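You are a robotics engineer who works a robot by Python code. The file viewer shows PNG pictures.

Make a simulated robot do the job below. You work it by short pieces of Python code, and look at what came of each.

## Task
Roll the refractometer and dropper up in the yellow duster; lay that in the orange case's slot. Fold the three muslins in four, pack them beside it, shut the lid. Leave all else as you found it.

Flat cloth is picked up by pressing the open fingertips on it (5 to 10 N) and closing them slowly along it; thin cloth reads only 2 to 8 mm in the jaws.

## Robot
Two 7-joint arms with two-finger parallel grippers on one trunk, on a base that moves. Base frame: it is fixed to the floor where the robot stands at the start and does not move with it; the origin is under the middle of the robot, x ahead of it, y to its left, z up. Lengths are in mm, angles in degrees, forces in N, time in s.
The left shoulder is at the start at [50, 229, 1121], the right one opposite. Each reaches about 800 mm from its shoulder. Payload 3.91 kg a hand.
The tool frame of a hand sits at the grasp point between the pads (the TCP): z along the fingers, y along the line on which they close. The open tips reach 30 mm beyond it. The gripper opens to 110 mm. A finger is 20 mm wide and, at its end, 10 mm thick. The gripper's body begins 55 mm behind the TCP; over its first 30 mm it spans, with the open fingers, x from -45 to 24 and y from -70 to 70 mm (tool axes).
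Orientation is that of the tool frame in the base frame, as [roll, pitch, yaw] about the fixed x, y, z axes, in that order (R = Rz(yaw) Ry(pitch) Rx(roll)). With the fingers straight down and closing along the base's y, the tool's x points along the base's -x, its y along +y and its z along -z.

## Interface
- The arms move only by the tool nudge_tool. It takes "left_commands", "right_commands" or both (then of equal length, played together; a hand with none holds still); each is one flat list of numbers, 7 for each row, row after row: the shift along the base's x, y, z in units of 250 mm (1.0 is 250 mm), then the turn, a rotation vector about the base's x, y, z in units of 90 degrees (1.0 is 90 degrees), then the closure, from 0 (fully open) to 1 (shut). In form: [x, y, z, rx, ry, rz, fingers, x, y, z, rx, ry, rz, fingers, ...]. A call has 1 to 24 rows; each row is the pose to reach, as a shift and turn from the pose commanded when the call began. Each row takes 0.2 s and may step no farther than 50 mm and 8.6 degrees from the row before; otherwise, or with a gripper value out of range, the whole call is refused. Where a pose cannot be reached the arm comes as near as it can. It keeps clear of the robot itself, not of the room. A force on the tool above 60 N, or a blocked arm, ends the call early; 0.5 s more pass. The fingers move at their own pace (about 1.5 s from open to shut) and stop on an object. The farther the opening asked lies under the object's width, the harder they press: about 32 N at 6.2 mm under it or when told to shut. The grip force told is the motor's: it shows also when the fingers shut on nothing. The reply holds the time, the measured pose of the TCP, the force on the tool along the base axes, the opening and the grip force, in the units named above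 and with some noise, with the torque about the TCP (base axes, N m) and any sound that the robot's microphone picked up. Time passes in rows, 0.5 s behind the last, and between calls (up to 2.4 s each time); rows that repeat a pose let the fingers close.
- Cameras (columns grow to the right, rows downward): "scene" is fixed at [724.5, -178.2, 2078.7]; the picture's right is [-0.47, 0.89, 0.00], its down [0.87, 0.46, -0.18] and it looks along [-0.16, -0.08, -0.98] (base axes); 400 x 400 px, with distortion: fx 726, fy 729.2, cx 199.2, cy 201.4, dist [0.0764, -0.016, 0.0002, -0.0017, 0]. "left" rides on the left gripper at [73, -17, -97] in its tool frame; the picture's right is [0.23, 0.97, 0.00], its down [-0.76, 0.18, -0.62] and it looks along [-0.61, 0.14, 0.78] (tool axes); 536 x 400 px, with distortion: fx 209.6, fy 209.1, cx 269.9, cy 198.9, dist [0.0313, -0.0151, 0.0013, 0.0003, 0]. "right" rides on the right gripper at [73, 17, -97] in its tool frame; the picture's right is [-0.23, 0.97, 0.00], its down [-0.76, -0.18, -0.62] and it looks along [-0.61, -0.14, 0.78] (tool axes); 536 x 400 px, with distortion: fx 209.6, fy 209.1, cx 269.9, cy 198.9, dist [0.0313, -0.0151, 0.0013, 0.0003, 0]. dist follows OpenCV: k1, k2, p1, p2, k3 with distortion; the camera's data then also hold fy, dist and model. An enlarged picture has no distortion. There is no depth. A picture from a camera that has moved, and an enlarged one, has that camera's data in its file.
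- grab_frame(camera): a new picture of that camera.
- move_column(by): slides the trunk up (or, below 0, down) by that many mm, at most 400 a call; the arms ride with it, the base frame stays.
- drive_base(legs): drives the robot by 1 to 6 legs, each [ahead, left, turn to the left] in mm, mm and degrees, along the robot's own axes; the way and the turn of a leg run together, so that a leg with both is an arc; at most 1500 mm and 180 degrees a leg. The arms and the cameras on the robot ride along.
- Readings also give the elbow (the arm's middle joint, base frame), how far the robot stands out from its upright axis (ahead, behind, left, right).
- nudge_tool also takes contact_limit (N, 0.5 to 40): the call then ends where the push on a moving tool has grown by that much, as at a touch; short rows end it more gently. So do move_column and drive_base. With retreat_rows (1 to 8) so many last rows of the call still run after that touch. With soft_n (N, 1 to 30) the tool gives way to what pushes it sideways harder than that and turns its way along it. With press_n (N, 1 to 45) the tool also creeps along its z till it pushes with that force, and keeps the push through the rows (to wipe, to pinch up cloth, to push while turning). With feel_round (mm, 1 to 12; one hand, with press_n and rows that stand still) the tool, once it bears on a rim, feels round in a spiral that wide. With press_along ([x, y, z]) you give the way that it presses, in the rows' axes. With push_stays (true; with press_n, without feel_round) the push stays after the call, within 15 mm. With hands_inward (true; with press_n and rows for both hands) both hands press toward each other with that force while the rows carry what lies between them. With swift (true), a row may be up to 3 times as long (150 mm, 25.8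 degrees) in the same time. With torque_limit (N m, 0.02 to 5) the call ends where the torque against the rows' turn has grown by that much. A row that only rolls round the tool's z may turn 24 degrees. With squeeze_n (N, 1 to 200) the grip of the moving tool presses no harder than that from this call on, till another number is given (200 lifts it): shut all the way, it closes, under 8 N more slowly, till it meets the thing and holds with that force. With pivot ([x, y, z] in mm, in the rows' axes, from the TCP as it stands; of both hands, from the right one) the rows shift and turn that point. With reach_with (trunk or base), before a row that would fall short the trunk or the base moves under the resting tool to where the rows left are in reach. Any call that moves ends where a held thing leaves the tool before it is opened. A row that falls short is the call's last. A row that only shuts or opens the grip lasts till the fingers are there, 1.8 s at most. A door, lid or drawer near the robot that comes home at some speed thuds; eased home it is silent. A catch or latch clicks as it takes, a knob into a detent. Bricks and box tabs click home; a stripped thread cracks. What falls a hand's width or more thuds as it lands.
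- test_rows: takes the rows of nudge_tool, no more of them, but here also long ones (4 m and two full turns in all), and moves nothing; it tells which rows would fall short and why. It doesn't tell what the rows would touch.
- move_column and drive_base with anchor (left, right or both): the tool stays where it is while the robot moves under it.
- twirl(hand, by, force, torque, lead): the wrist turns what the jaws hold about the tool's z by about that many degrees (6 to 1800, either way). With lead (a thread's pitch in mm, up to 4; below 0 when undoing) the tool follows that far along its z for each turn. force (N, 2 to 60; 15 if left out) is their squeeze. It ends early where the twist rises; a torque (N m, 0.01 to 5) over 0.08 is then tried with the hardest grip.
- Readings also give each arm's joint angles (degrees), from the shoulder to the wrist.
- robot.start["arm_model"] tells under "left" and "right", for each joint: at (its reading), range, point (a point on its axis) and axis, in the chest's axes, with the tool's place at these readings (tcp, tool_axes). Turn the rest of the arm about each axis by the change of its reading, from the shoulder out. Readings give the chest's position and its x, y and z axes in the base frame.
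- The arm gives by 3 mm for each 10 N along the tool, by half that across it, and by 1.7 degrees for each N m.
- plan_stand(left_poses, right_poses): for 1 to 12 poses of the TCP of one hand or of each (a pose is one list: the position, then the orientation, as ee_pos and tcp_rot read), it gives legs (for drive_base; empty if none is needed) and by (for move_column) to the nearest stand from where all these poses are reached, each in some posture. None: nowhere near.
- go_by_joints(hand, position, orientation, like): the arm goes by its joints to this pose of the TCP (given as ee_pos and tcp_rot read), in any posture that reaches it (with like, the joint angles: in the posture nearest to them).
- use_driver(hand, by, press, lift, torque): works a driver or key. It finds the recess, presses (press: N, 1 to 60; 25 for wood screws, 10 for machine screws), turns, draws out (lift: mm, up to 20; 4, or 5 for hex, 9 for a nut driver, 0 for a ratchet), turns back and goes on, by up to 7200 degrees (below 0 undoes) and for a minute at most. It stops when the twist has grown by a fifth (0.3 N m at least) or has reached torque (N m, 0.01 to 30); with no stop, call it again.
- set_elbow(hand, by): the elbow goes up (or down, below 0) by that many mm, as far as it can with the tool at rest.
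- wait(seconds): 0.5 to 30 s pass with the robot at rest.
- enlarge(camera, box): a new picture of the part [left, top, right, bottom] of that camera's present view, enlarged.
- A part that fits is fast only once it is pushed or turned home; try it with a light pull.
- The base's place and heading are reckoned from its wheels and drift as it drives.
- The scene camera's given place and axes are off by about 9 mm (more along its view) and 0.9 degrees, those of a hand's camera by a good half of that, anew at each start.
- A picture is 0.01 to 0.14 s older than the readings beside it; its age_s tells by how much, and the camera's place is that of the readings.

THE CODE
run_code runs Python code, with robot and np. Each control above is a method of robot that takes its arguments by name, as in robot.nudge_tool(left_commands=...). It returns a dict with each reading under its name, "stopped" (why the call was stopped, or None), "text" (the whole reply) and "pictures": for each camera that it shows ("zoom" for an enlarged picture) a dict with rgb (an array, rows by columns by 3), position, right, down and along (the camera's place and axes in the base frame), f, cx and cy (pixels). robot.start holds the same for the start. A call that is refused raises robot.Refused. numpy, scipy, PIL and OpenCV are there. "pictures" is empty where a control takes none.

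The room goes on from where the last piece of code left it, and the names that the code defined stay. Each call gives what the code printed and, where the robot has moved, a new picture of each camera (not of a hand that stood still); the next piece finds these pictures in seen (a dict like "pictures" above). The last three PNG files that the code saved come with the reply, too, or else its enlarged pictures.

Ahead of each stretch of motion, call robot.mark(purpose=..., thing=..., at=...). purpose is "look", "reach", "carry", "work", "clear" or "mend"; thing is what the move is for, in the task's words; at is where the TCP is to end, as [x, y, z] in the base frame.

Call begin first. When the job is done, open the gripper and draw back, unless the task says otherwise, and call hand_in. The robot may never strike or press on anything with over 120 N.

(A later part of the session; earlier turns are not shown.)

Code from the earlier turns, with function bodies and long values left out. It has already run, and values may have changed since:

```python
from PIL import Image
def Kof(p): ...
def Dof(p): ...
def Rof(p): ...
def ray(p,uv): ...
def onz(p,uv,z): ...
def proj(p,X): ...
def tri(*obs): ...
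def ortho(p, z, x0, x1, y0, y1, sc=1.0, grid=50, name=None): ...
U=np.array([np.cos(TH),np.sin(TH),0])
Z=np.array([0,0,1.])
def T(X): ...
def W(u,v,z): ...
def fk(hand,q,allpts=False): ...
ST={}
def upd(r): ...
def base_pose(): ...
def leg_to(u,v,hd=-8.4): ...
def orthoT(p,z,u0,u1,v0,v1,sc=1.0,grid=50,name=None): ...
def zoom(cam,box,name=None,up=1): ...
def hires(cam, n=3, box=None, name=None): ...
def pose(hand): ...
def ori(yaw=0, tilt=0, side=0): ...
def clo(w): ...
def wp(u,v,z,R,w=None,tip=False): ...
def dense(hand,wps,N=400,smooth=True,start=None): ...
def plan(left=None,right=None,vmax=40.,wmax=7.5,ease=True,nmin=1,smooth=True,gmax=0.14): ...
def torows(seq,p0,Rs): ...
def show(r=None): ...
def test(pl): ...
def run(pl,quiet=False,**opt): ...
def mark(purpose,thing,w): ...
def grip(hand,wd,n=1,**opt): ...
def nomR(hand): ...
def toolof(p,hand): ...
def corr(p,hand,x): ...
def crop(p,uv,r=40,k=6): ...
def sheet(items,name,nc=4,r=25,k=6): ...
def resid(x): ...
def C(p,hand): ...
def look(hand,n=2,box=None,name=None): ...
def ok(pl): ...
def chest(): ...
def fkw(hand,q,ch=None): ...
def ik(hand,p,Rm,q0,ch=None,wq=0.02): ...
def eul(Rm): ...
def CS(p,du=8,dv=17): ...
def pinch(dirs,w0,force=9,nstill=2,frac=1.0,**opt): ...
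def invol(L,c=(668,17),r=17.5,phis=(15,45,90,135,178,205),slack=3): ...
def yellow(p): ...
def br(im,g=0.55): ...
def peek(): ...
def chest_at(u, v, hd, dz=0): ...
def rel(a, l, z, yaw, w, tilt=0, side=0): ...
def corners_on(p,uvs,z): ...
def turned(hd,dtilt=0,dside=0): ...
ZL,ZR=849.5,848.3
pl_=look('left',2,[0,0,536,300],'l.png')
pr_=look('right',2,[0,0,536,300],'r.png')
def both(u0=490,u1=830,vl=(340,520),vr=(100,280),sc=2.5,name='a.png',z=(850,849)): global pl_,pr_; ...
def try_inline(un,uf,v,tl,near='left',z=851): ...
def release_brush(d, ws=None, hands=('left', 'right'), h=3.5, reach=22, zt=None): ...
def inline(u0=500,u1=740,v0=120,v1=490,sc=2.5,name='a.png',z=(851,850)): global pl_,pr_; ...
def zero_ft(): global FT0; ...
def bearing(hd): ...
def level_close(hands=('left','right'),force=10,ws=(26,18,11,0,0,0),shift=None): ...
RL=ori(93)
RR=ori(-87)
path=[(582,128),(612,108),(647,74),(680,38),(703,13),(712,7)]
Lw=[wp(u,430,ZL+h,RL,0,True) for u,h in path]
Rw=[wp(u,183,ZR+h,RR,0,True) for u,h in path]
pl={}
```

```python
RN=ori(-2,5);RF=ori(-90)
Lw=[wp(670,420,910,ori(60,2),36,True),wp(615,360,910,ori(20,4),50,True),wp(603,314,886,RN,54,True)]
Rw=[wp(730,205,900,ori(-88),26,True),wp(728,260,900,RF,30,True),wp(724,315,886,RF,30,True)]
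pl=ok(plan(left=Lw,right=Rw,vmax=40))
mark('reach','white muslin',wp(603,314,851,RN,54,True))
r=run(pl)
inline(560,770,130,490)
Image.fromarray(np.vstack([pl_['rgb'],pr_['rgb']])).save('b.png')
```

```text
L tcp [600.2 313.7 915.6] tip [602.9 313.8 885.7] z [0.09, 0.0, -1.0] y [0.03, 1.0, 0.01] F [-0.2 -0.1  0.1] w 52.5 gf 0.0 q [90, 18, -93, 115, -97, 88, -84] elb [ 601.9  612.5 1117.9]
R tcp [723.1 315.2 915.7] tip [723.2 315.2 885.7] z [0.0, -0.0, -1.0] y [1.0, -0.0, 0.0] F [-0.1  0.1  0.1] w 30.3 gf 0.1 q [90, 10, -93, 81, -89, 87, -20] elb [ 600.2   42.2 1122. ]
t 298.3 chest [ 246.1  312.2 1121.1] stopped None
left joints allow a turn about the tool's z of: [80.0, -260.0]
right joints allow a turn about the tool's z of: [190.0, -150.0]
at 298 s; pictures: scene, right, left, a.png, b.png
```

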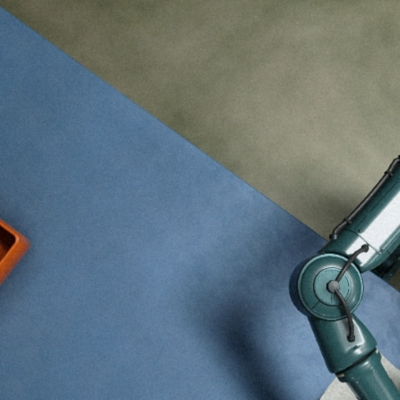

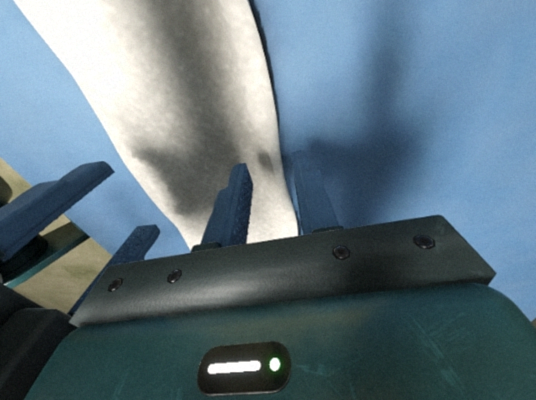

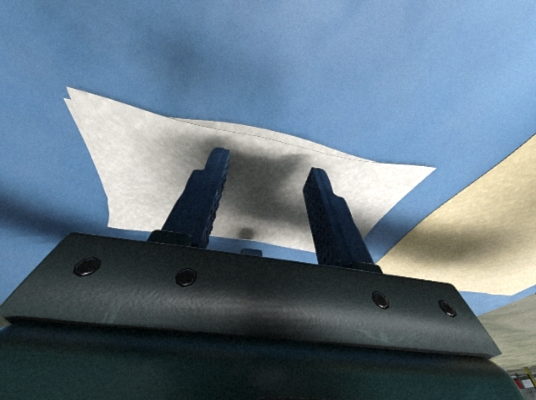

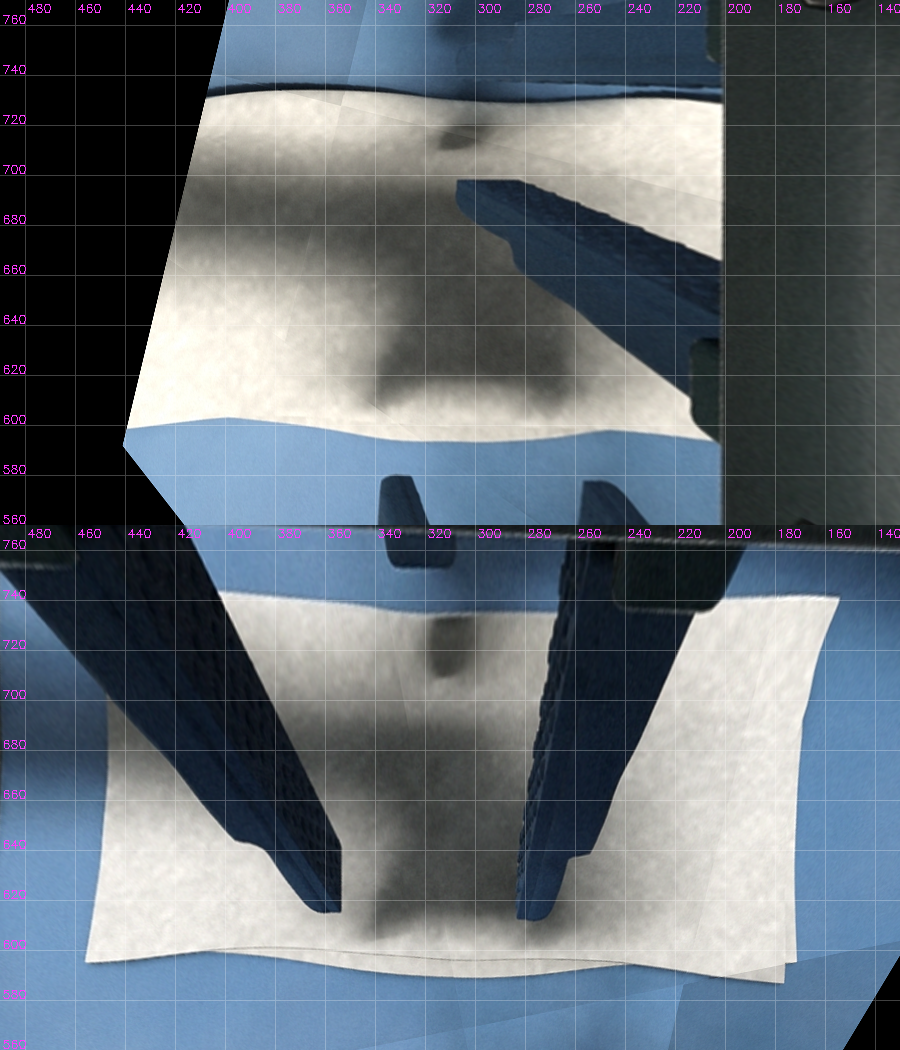

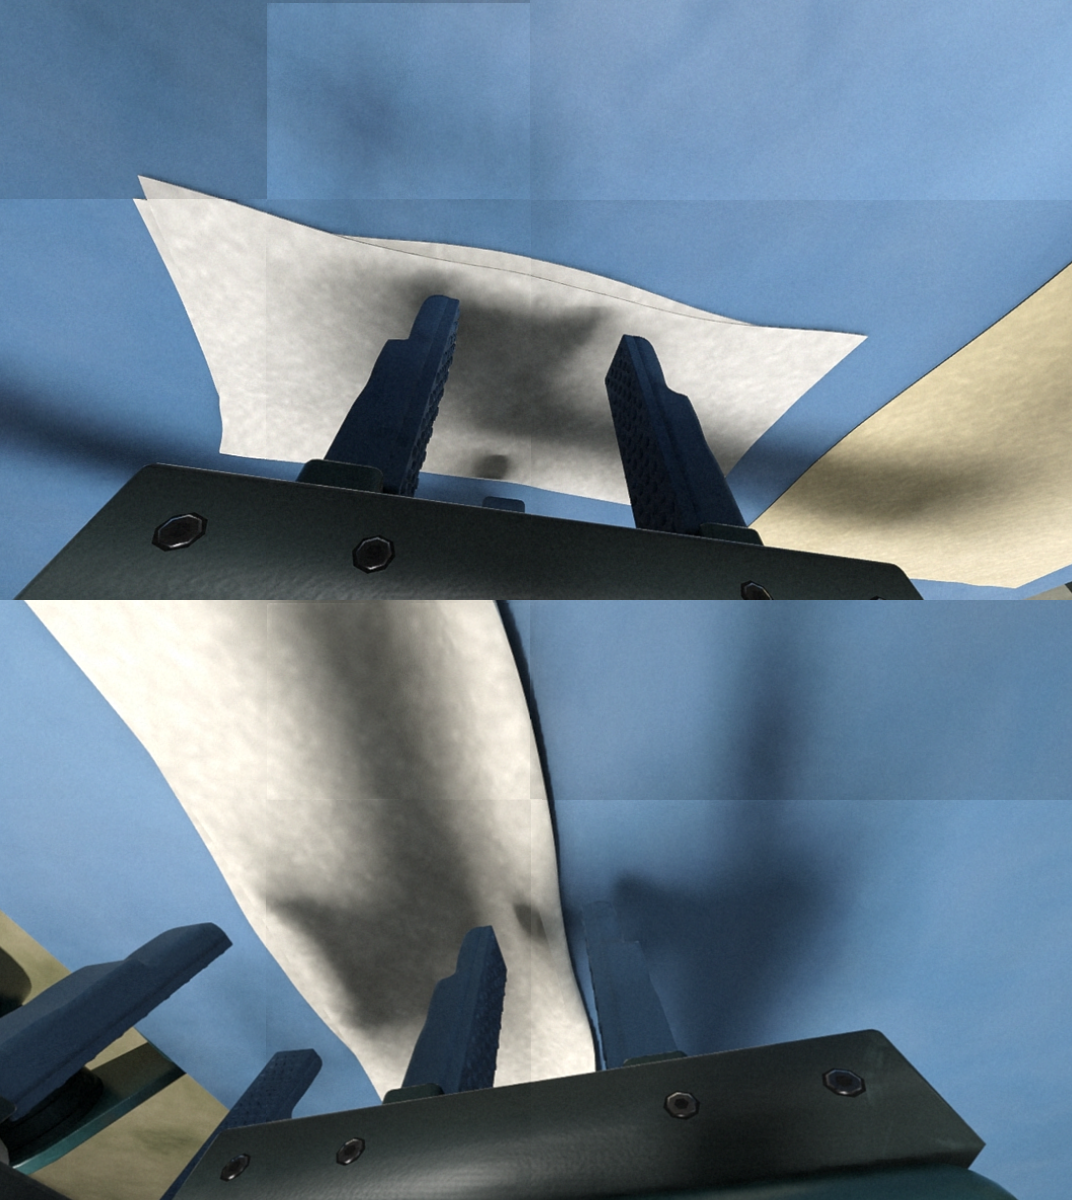

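```python
zero_ft()
Lw=[wp(603.3,314,859,RN,None,True),wp(603.3,314,848.6,RN,None,True)]
Rw=[wp(727,315,858,RF,None,True),wp(727,315,848.5,RF,None,True)]
mark('reach','white muslin',Lw[-1])
r=run(ok(plan(left=Lw,right=Rw,vmax=13)))
for h in('left','right'): print(h,bearing(h)[:2],ST[h+'_ft_torque'])
a=zoom('left',[200,110,340,215]); Image.fromarray(a['rgb']).resize((1072,800)).save('a.png')
```

```text
L tcp [600.9 314.  881.2] tip [603.5 314.  851.3] z [0.09, -0.0, -1.0] y [0.04, 1.0, 0.0] F [0.2 0.6 6.4] w 52.5 gf 0.0 q [86, 18, -96, 114, -101, 85, -85] elb [ 600.8  613.4 1099. ]
R tcp [727.3 315.  879.2] tip [727.3 315.  849.2] z [0.0, -0.0, -1.0] y [1.0, -0.0, 0.0] F [-0.5  0.6  3.4] w 30.3 gf 0.3 q [87, 10, -96, 79, -92, 84, -21] elb [ 599.5   45.1 1103. ]
t 299.6 chest [ 245.7  312.3 1121.3] stopped None
left joints allow a turn about the tool's z of: [90.0, -270.0]
right joints allow a turn about the tool's z of: [190.0, -150.0]
left (np.float64(6.300000000000001), np.float64(-0.22217096007850834)) [0.04, 0.01, 0.01]
right (np.float64(3.3), np.float64(-8.088967488965501)) [-0.01, 0.04, -0.01]
at 300 s; pictures: scene, right, left, a.png
```

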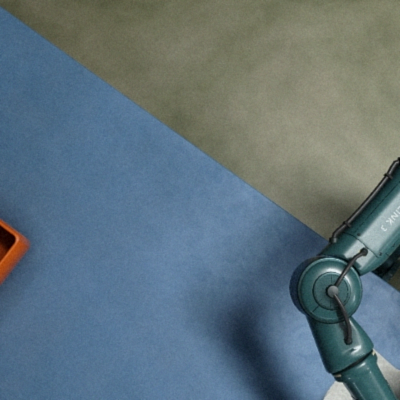

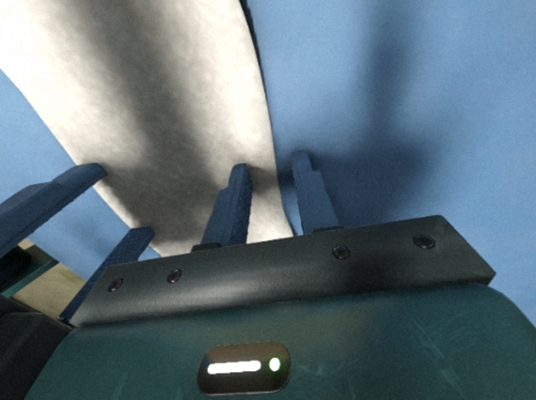

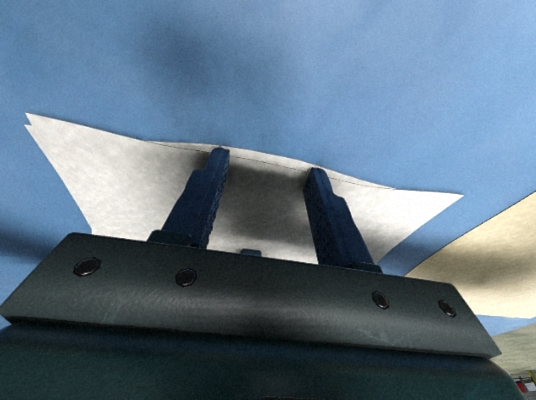

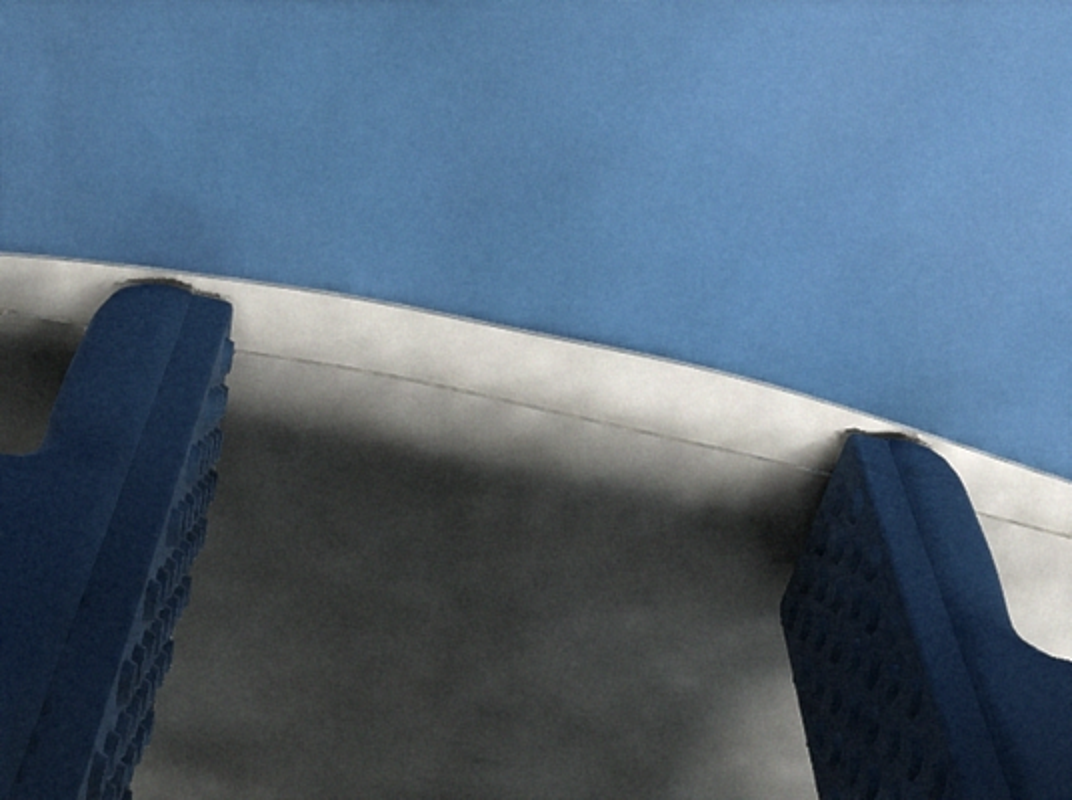

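```python
pL,RLm=pose('left'); pR,RRm=pose('right')
qL=pL-Z*1.0
Lr=[(qL,RLm,clo(w)) for w in(52.5,45,38,31,24,17,10,0,0,0)]
Rr=[(pR-U*14*f,RRm,clo(w)) for f,w in((0.27,22),(0.53,15),(0.8,8),(1,0),(1,0),(1,0),(1,0),(1,0),(1,0),(1,0))]
mark('reach','white muslin',pL)
r=run({'left':Lr,'right':Rr})
inline(560,770,130,490)
a=zoom('left',[215,110,325,192]); b=zoom('right',[215,100,325,182])
Image.fromarray(br(np.hstack([a['rgb'],b['rgb']]),0.7)).resize((1500,560),Image.LANCZOS).save('b.png')
```

```text
L tcp [601.9 312.8 881.1] tip [604.5 312.7 851.2] z [0.09, -0.0, -1.0] y [0.04, 1.0, 0.0] F [-0.5 -0.4  3.2] w 10.2 gf 1.0 q [86, 18, -96, 114, -101, 85, -85] elb [ 600.9  611.3 1099. ]
R tcp [712.8 315.  879.5] tip [712.9 315.  849.5] z [0.0, -0.0, -1.0] y [1.0, -0.0, 0.0] F [0.  0.5 0.8] w 1.5 gf 22.3 q [87, 11, -96, 83, -92, 84, -18] elb [ 599.7   39.  1103.1]
t 302.6 chest [ 245.9  312.2 1120.9] stopped stopped in row 7 (left hand): the held thing left the tool; the commanded pose is now the measured one
left_mean force: [-0.04, -0.18, 10.0]
right_mean force: [0.46, 0.04, 2.72]
left joints allow a turn about the tool's z of: [80.0, -270.0]
right joints allow a turn about the tool's z of: [190.0, -150.0]
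stopped in row 7 (left hand): the held thing left the tool; the commanded pose is now the measured one
at 303 s; pictures: scene, right, left, a.png, b.png
```

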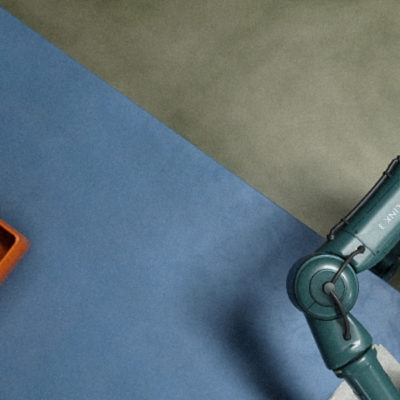

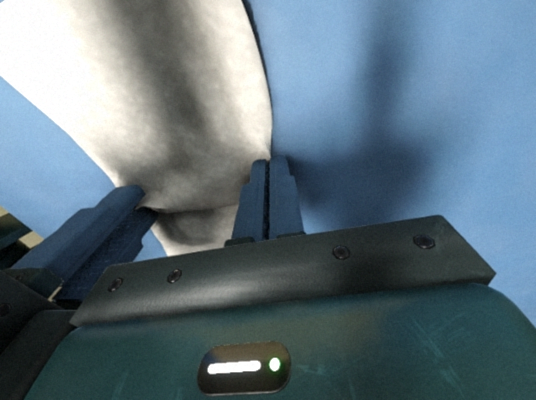

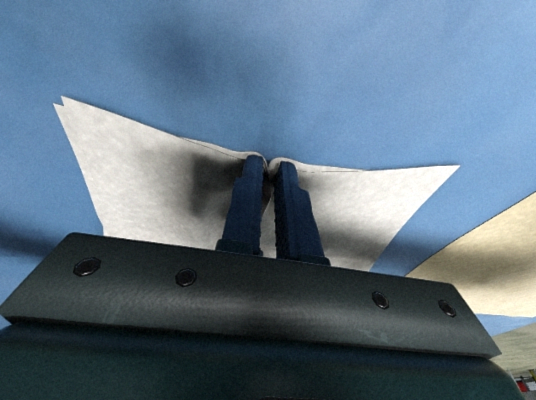

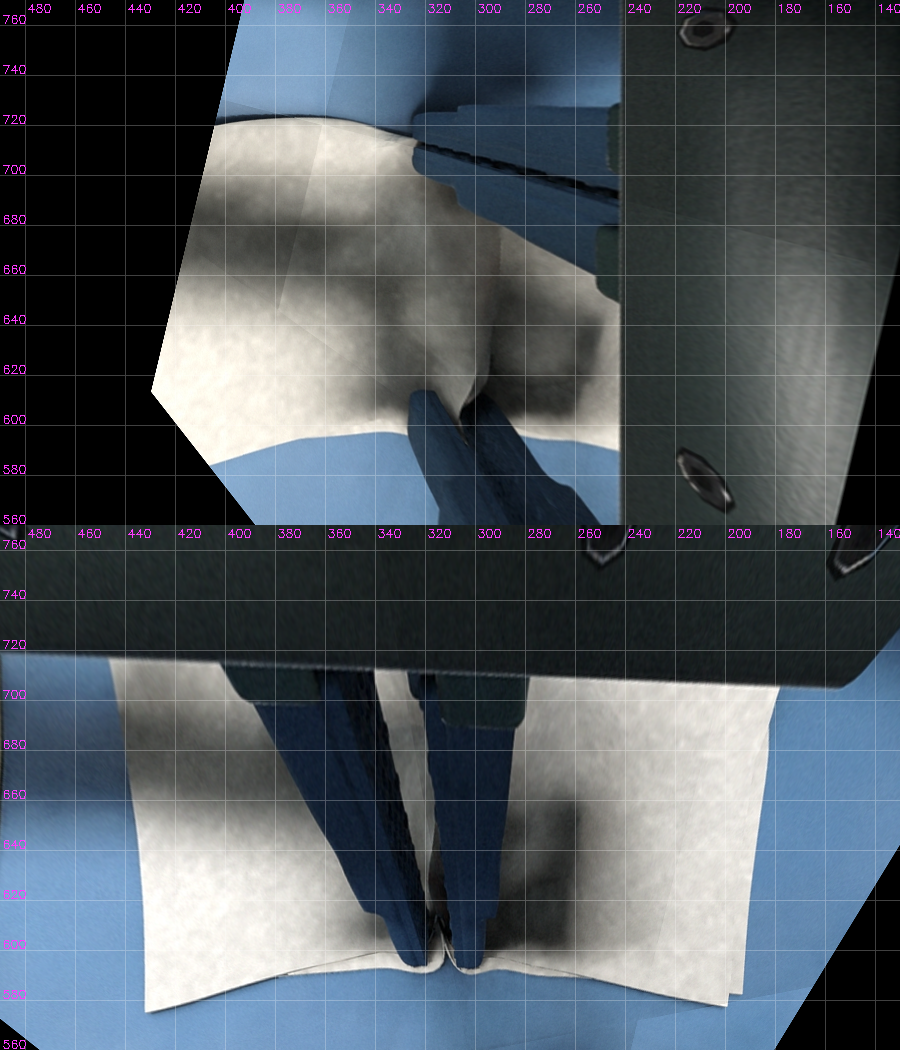

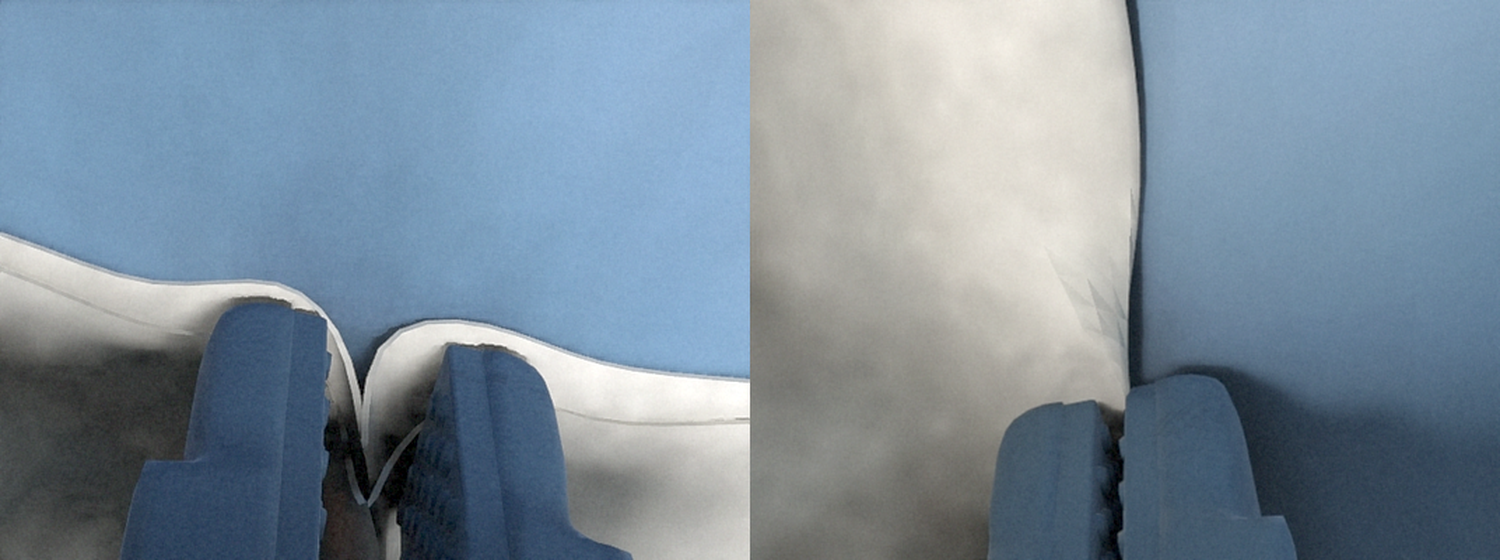

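```python
pL,RLm=pose('left')
r=run({'left':[(pL-Z*1.5,RLm,1.0)]*3},quiet=True)
print(ST['left_gripper_width'],ST['left_finger_force'],T(ST['left_force']),r['stopped'])
if ST['left_gripper_width']>1:
    Lw=[wp(604.5,312.7,851.2+2+30,RN,0,True)]
    Rw=[wp(713,317,849.5+52,RF,0,True)]
    mark('work','white muslin',Lw[-1])
    r=run(ok(plan(left=Lw,right=Rw,vmax=12)))
inline(560,770,130,490); Image.fromarray(np.vstack([pl_['rgb'],pr_['rgb']])).save('b.png')
```

```text
3.3 9.6 [0.2 0.  4.6] None
L tcp [601.7 312.6 911.4] tip [604.4 312.5 881.5] z [0.09, -0.0, -1.0] y [0.03, 1.0, 0.0] F [ 0.  -0.3  0.2] w 3.0 gf 9.1 q [89, 18, -93, 114, -97, 88, -84] elb [ 601.9  612.7 1115. ]
R tcp [713.6 316.9 931.3] tip [713.6 316.9 901.3] z [0.0, -0.0, -1.0] y [1.0, -0.0, 0.0] F [-0.   0.3  0.4] w 1.5 gf 22.2 q [92, 11, -92, 84, -88, 88, -18] elb [ 599.7   39.  1129. ]
t 305.1 chest [ 246.2  312.2 1121.1] stopped None
left joints allow a turn about the tool's z of: [80.0, -260.0]
right joints allow a turn about the tool's z of: [190.0, -90.0]
at 305 s; pictures: scene, right, left, a.png, b.png
```

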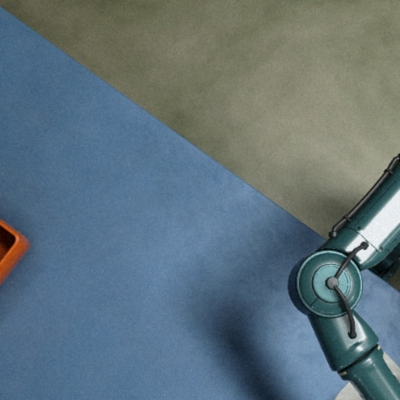

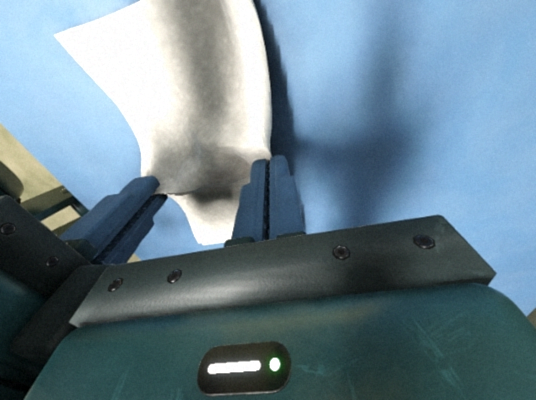

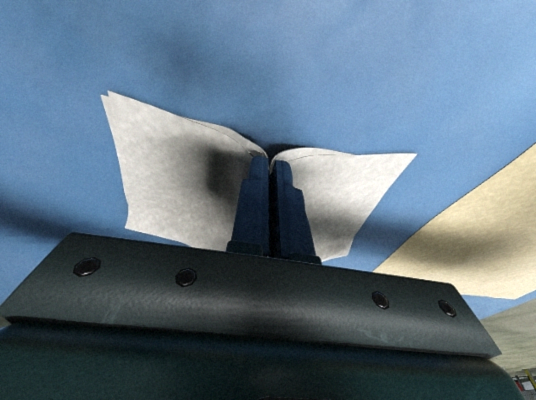

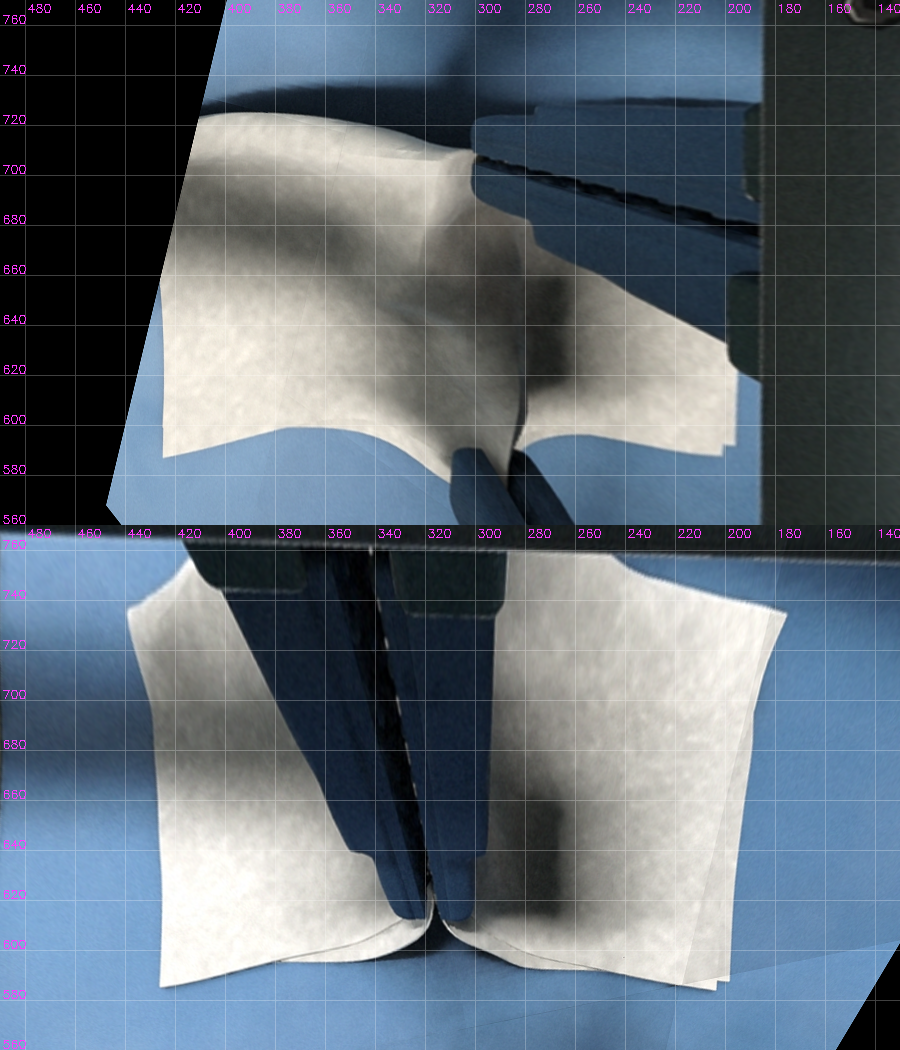

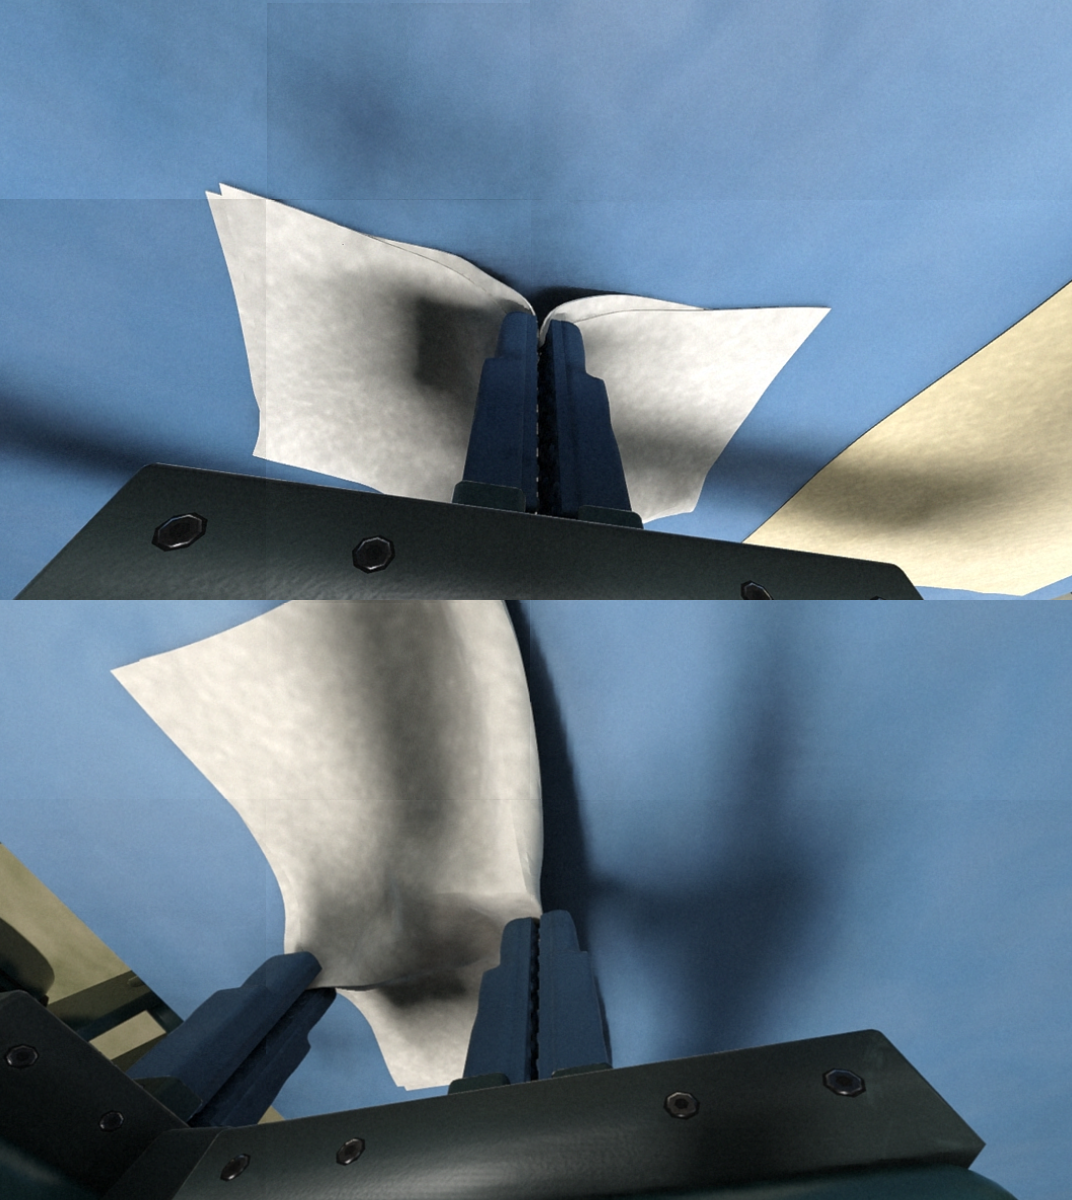

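```python
Lw=[wp(598,305,ZL+85,RN,0,True),wp(560,250,ZL+138,RN,0,True)]
Rw=[wp(708,308,ZR+107,RF,0,True),wp(671,252,ZR+160,RF,0,True)]
mark('work','white muslin',Lw[-1])
r=run(ok(plan(left=Lw,right=Rw,vmax=22)))
pl_=look('left',2,[0,0,536,300]); pr_=look('right',2,[0,0,536,300]); Image.fromarray(np.vstack([pl_['rgb'],pr_['rgb']])).save('b.png')
ps=CS(hires('scene',3,[200,230,400,400],'s.png'))
```

```text
L tcp [ 557.5  249.9 1017.6] tip [560.1 250.  987.7] z [0.09, 0.0, -1.0] y [0.04, 1.0, 0.01] F [-0.1 -0.2  0.1] w 3.0 gf 9.4 q [100, 5, -82, 109, -83, 97, -76] elb [ 605.4  541.2 1175.9]
R tcp [ 670.8  252.2 1038.2] tip [ 670.8  252.2 1008.2] z [0.0, 0.0, -1.0] y [1.0, 0.01, 0.0] F [-0.3  0.5  0.1] w 1.5 gf 21.9 q [101, 24, -84, 99, -78, 99, -15] elb [ 576.5  -29.2 1178.9]
t 307.1 chest [ 246.2  312.2 1121.1] stopped None
left joints allow a turn about the tool's z of: [90.0, -290.0]
right joints allow a turn about the tool's z of: [190.0, -90.0]
at 308 s; pictures: scene, right, left, b.png, s.png
```

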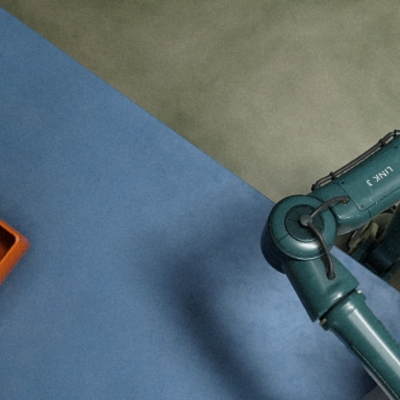

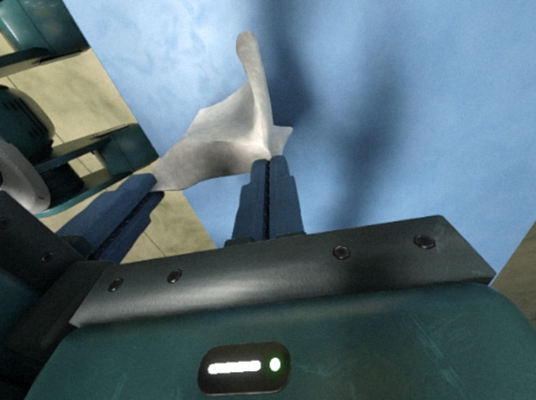

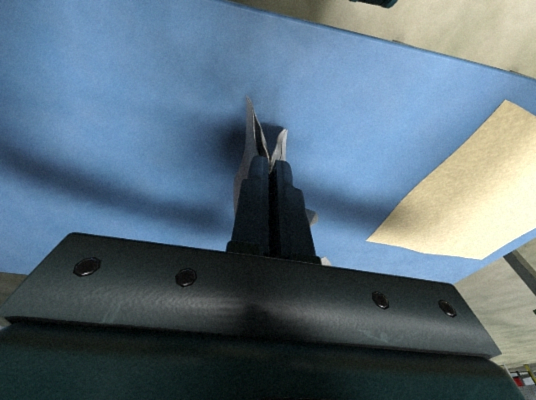

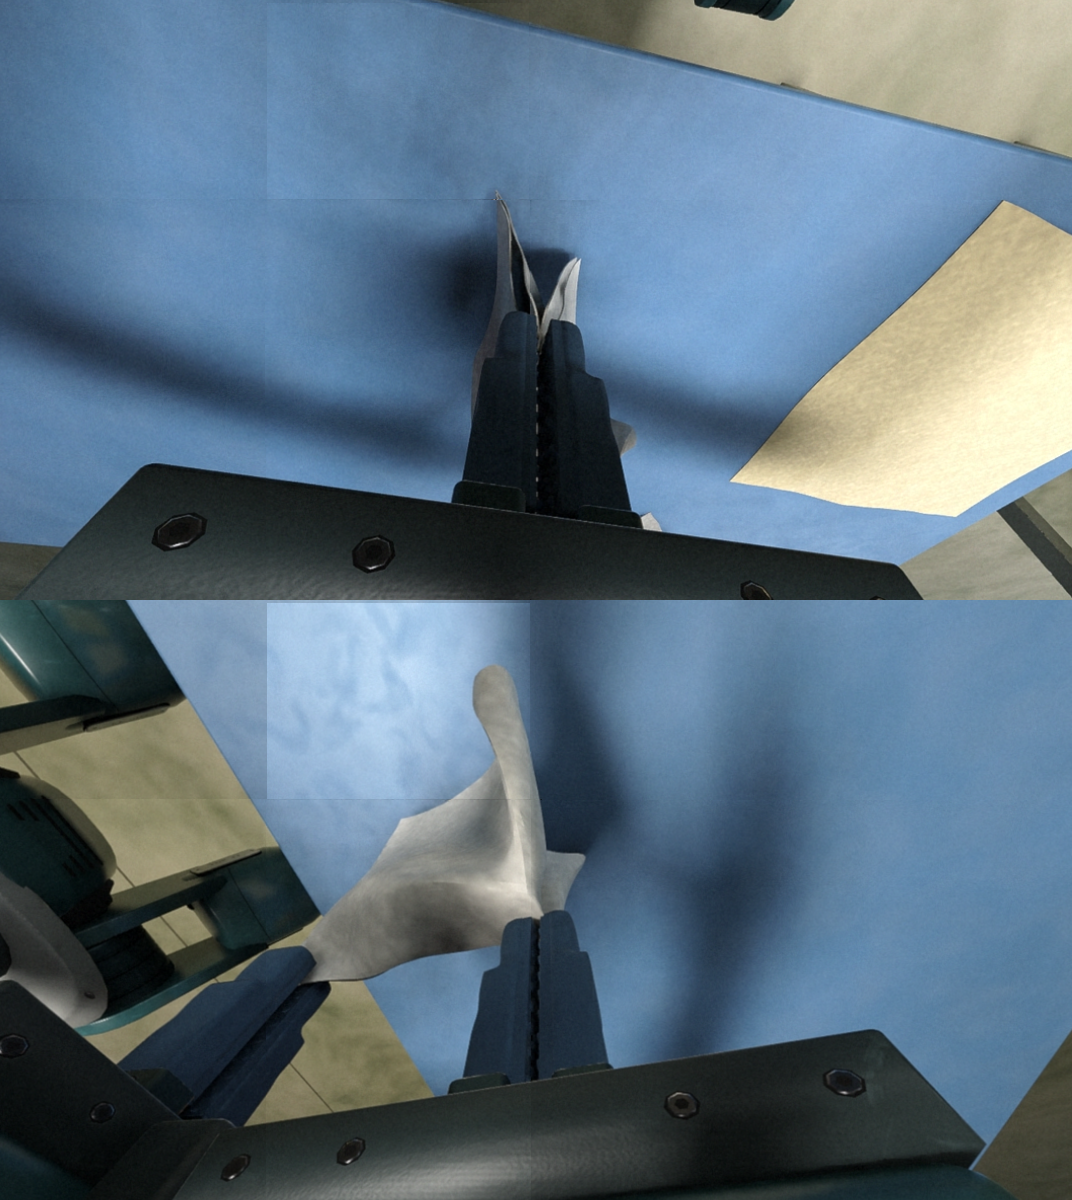

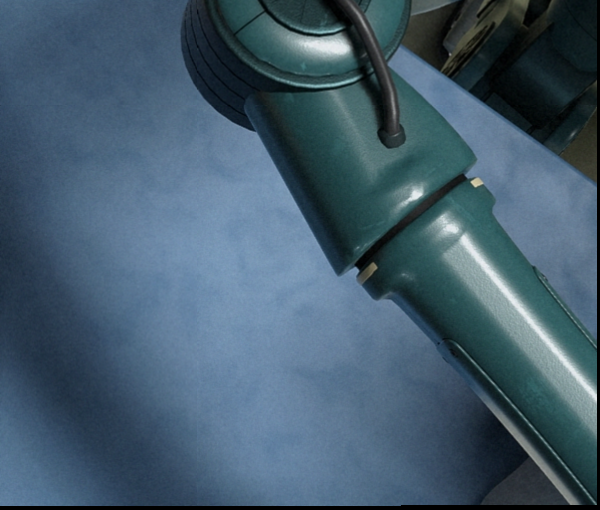

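```python
for nm,a,b in[('left half near',(580,258),(400,219)),('left half far',(652,514),(492,66))]:
    X,e=tri((pl_,a),(pr_,b)); print(nm,T(X),e)
for z in(865,880,895):
    print(z,'right half near',T(onz(pl_,(497,192),z)),'right half far',T(onz(pr_,(585,254),z)))
```

```text
left half near [584.1 276.8 864. ] [2.8, 2.8]
left half far [671.8 333.9 976.8] [3.6, 3.6]
865 right half near [555.3 226.4 865. ] right half far [694.4 226.9 865. ]
880 right half near [550.2 227.1 880. ] right half far [694.1 232.4 880. ]
895 right half near [545.2 227.7 895. ] right half far [693.7 237.8 895. ]
at 308 s; pictures: none, as the robot has not moved
```

```python
pn=[(216,117),(180,101),(140,68),(106,34),(86,14),(80,9)]
pf=[(217,139),(180,122),(137,87),(100,49),(76,22),(68,12)]
Lw=[wp(560,v,ZL+h,RN,0,True) for v,h in pn]
Rw=[wp(672,v,ZR+h,RF,0,True) for v,h in pf]
mark('work','white muslin',Lw[-1])
r=run(ok(plan(left=Lw,right=Rw,vmax=18)))
inline(510,730,0,280); Image.fromarray(np.vstack([pl_['rgb'],pr_['rgb']])).save('b.png')
```

```text
Traceback (most recent call last):
  File "code135", line 6, in <module>
    r=run(ok(plan(left=Lw,right=Rw,vmax=18)))
          ~~^^^^^^^^^^^^^^^^^^^^^^^^^^^^^^^^
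  File "code19", line 10, in ok
    if 'every row is in reach' not in t or 'fall short' in t: raise RuntimeError(t)
                                                              ^^^^^^^^^^^^^^^^^^^^^
RuntimeError: left hand would fall short: row 14, 15 (row 14: joint 2 at its end (1 is at the shoulder); short by 13.0 mm and 0.0 degrees; no clear posture reaches the last pose from here; it does with the base -71.0 mm ahead and -71.0 to the left; it does with the tool turned by [-15.0, 3.0, -1.0] degrees about the base axes; with reach_with the robot looks for a place from which the rows are in reach)
at 308 s; pictures: scene
```

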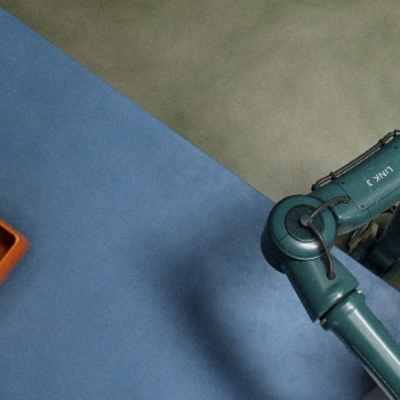

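```python
pn=[(585,224,118),(590,188,101),(590,149,68),(590,116,34),(590,97,14),(590,91,9)]
pf=[(697,225,140),(702,188,122),(702,146,87),(702,110,49),(702,87,22),(702,79,12)]
Lw=[wp(u,v,ZL+h,RN,0,True) for u,v,h in pn]
Rw=[wp(u,v,ZR+h,RF,0,True) for u,v,h in pf]
pl=ok(plan(left=Lw,right=Rw,vmax=18))
mark('work','white muslin',Lw[-1])
r=run(pl)
inline(540,760,10,290); Image.fromarray(np.vstack([pl_['rgb'],pr_['rgb']])).save('b.png')
```

```text
L tcp [588.9  92.6 888.2] tip [591.3  92.5 858.3] z [0.08, -0.0, -1.0] y [0.03, 1.0, -0.0] F [-0.1 -0.1  0.2] w 3.0 gf 9.1 q [83, -24, -92, 69, -100, 88, -88] elb [ 571.6  393.8 1090.1]
R tcp [702.   78.8 890. ] tip [702.   78.8 860. ] z [-0.0, 0.0, -1.0] y [1.0, -0.0, -0.0] F [-0.1  0.6  0.4] w 1.5 gf 22.7 q [87, 50, -93, 103, -93, 85, -38] elb [ 503.6 -145.  1108. ]
t 311.6 chest [ 245.9  312.2 1122.1] stopped None
left joints allow a turn about the tool's z of: [0.0, 0.0]
right joints allow a turn about the tool's z of: [210.0, -130.0]
at 312 s; pictures: scene, right, left, a.png, b.png
```

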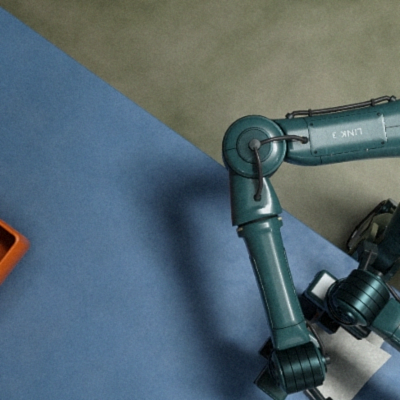

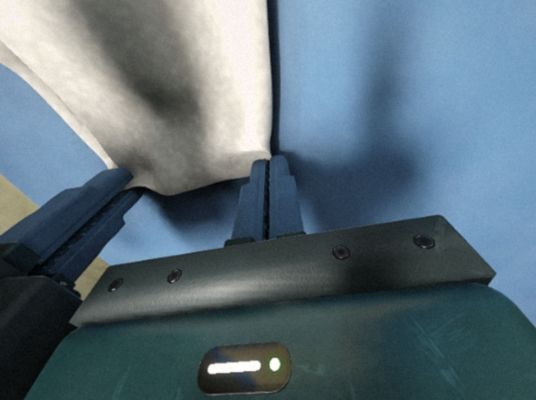

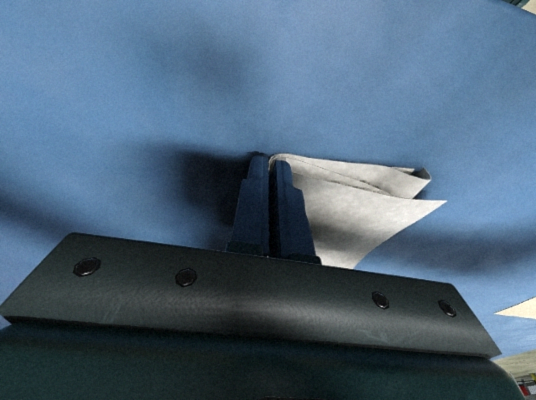

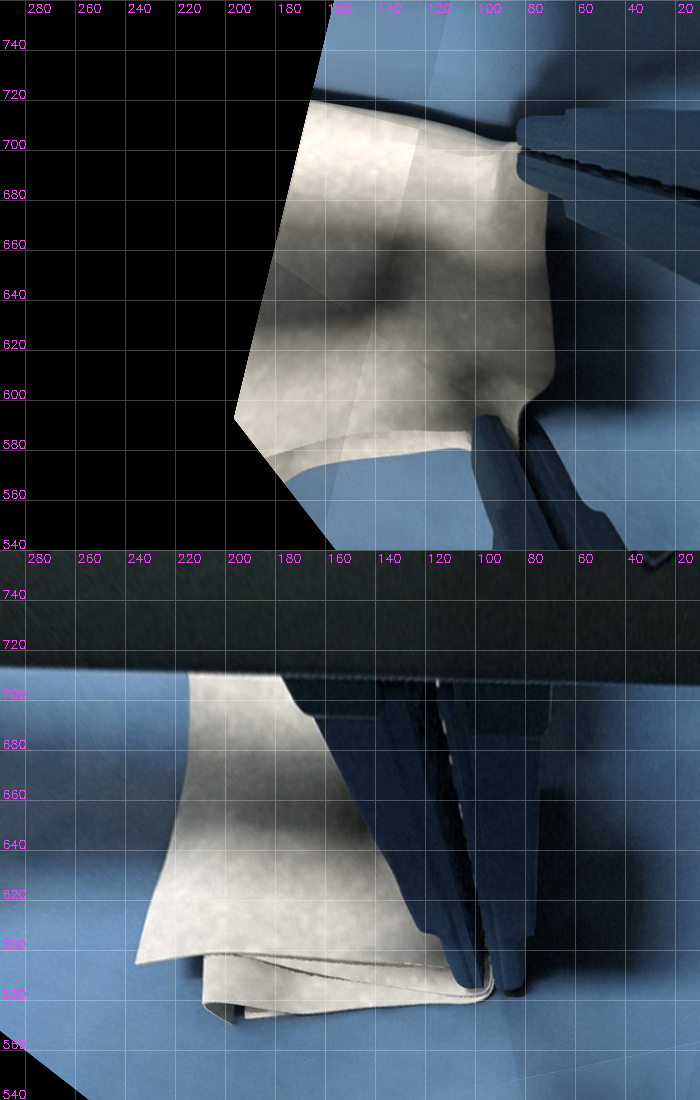

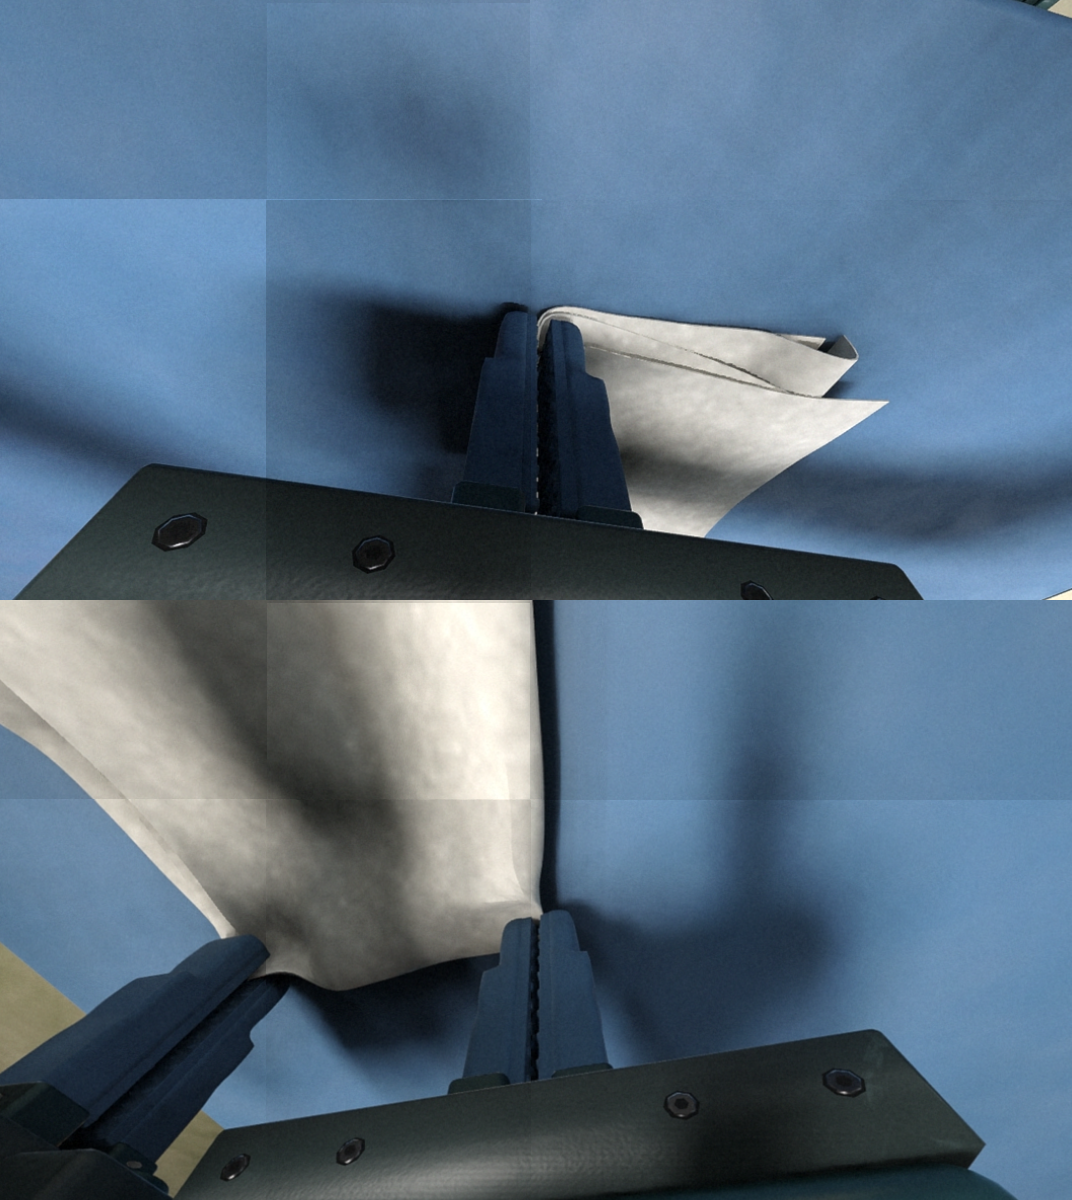

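```python
a=zoom('left',[360,140,460,215]); Image.fromarray(br(a['rgb'],0.8)).resize((1072,800),Image.LANCZOS).save('a.png')
ps=CS(hires('scene',6,[300,290,400,400],'s.png')); orthoT(ps,852,540,760,10,290,3,20,'b.png');
```

```text
at 312 s; pictures: a.png, s.png, b.png
```

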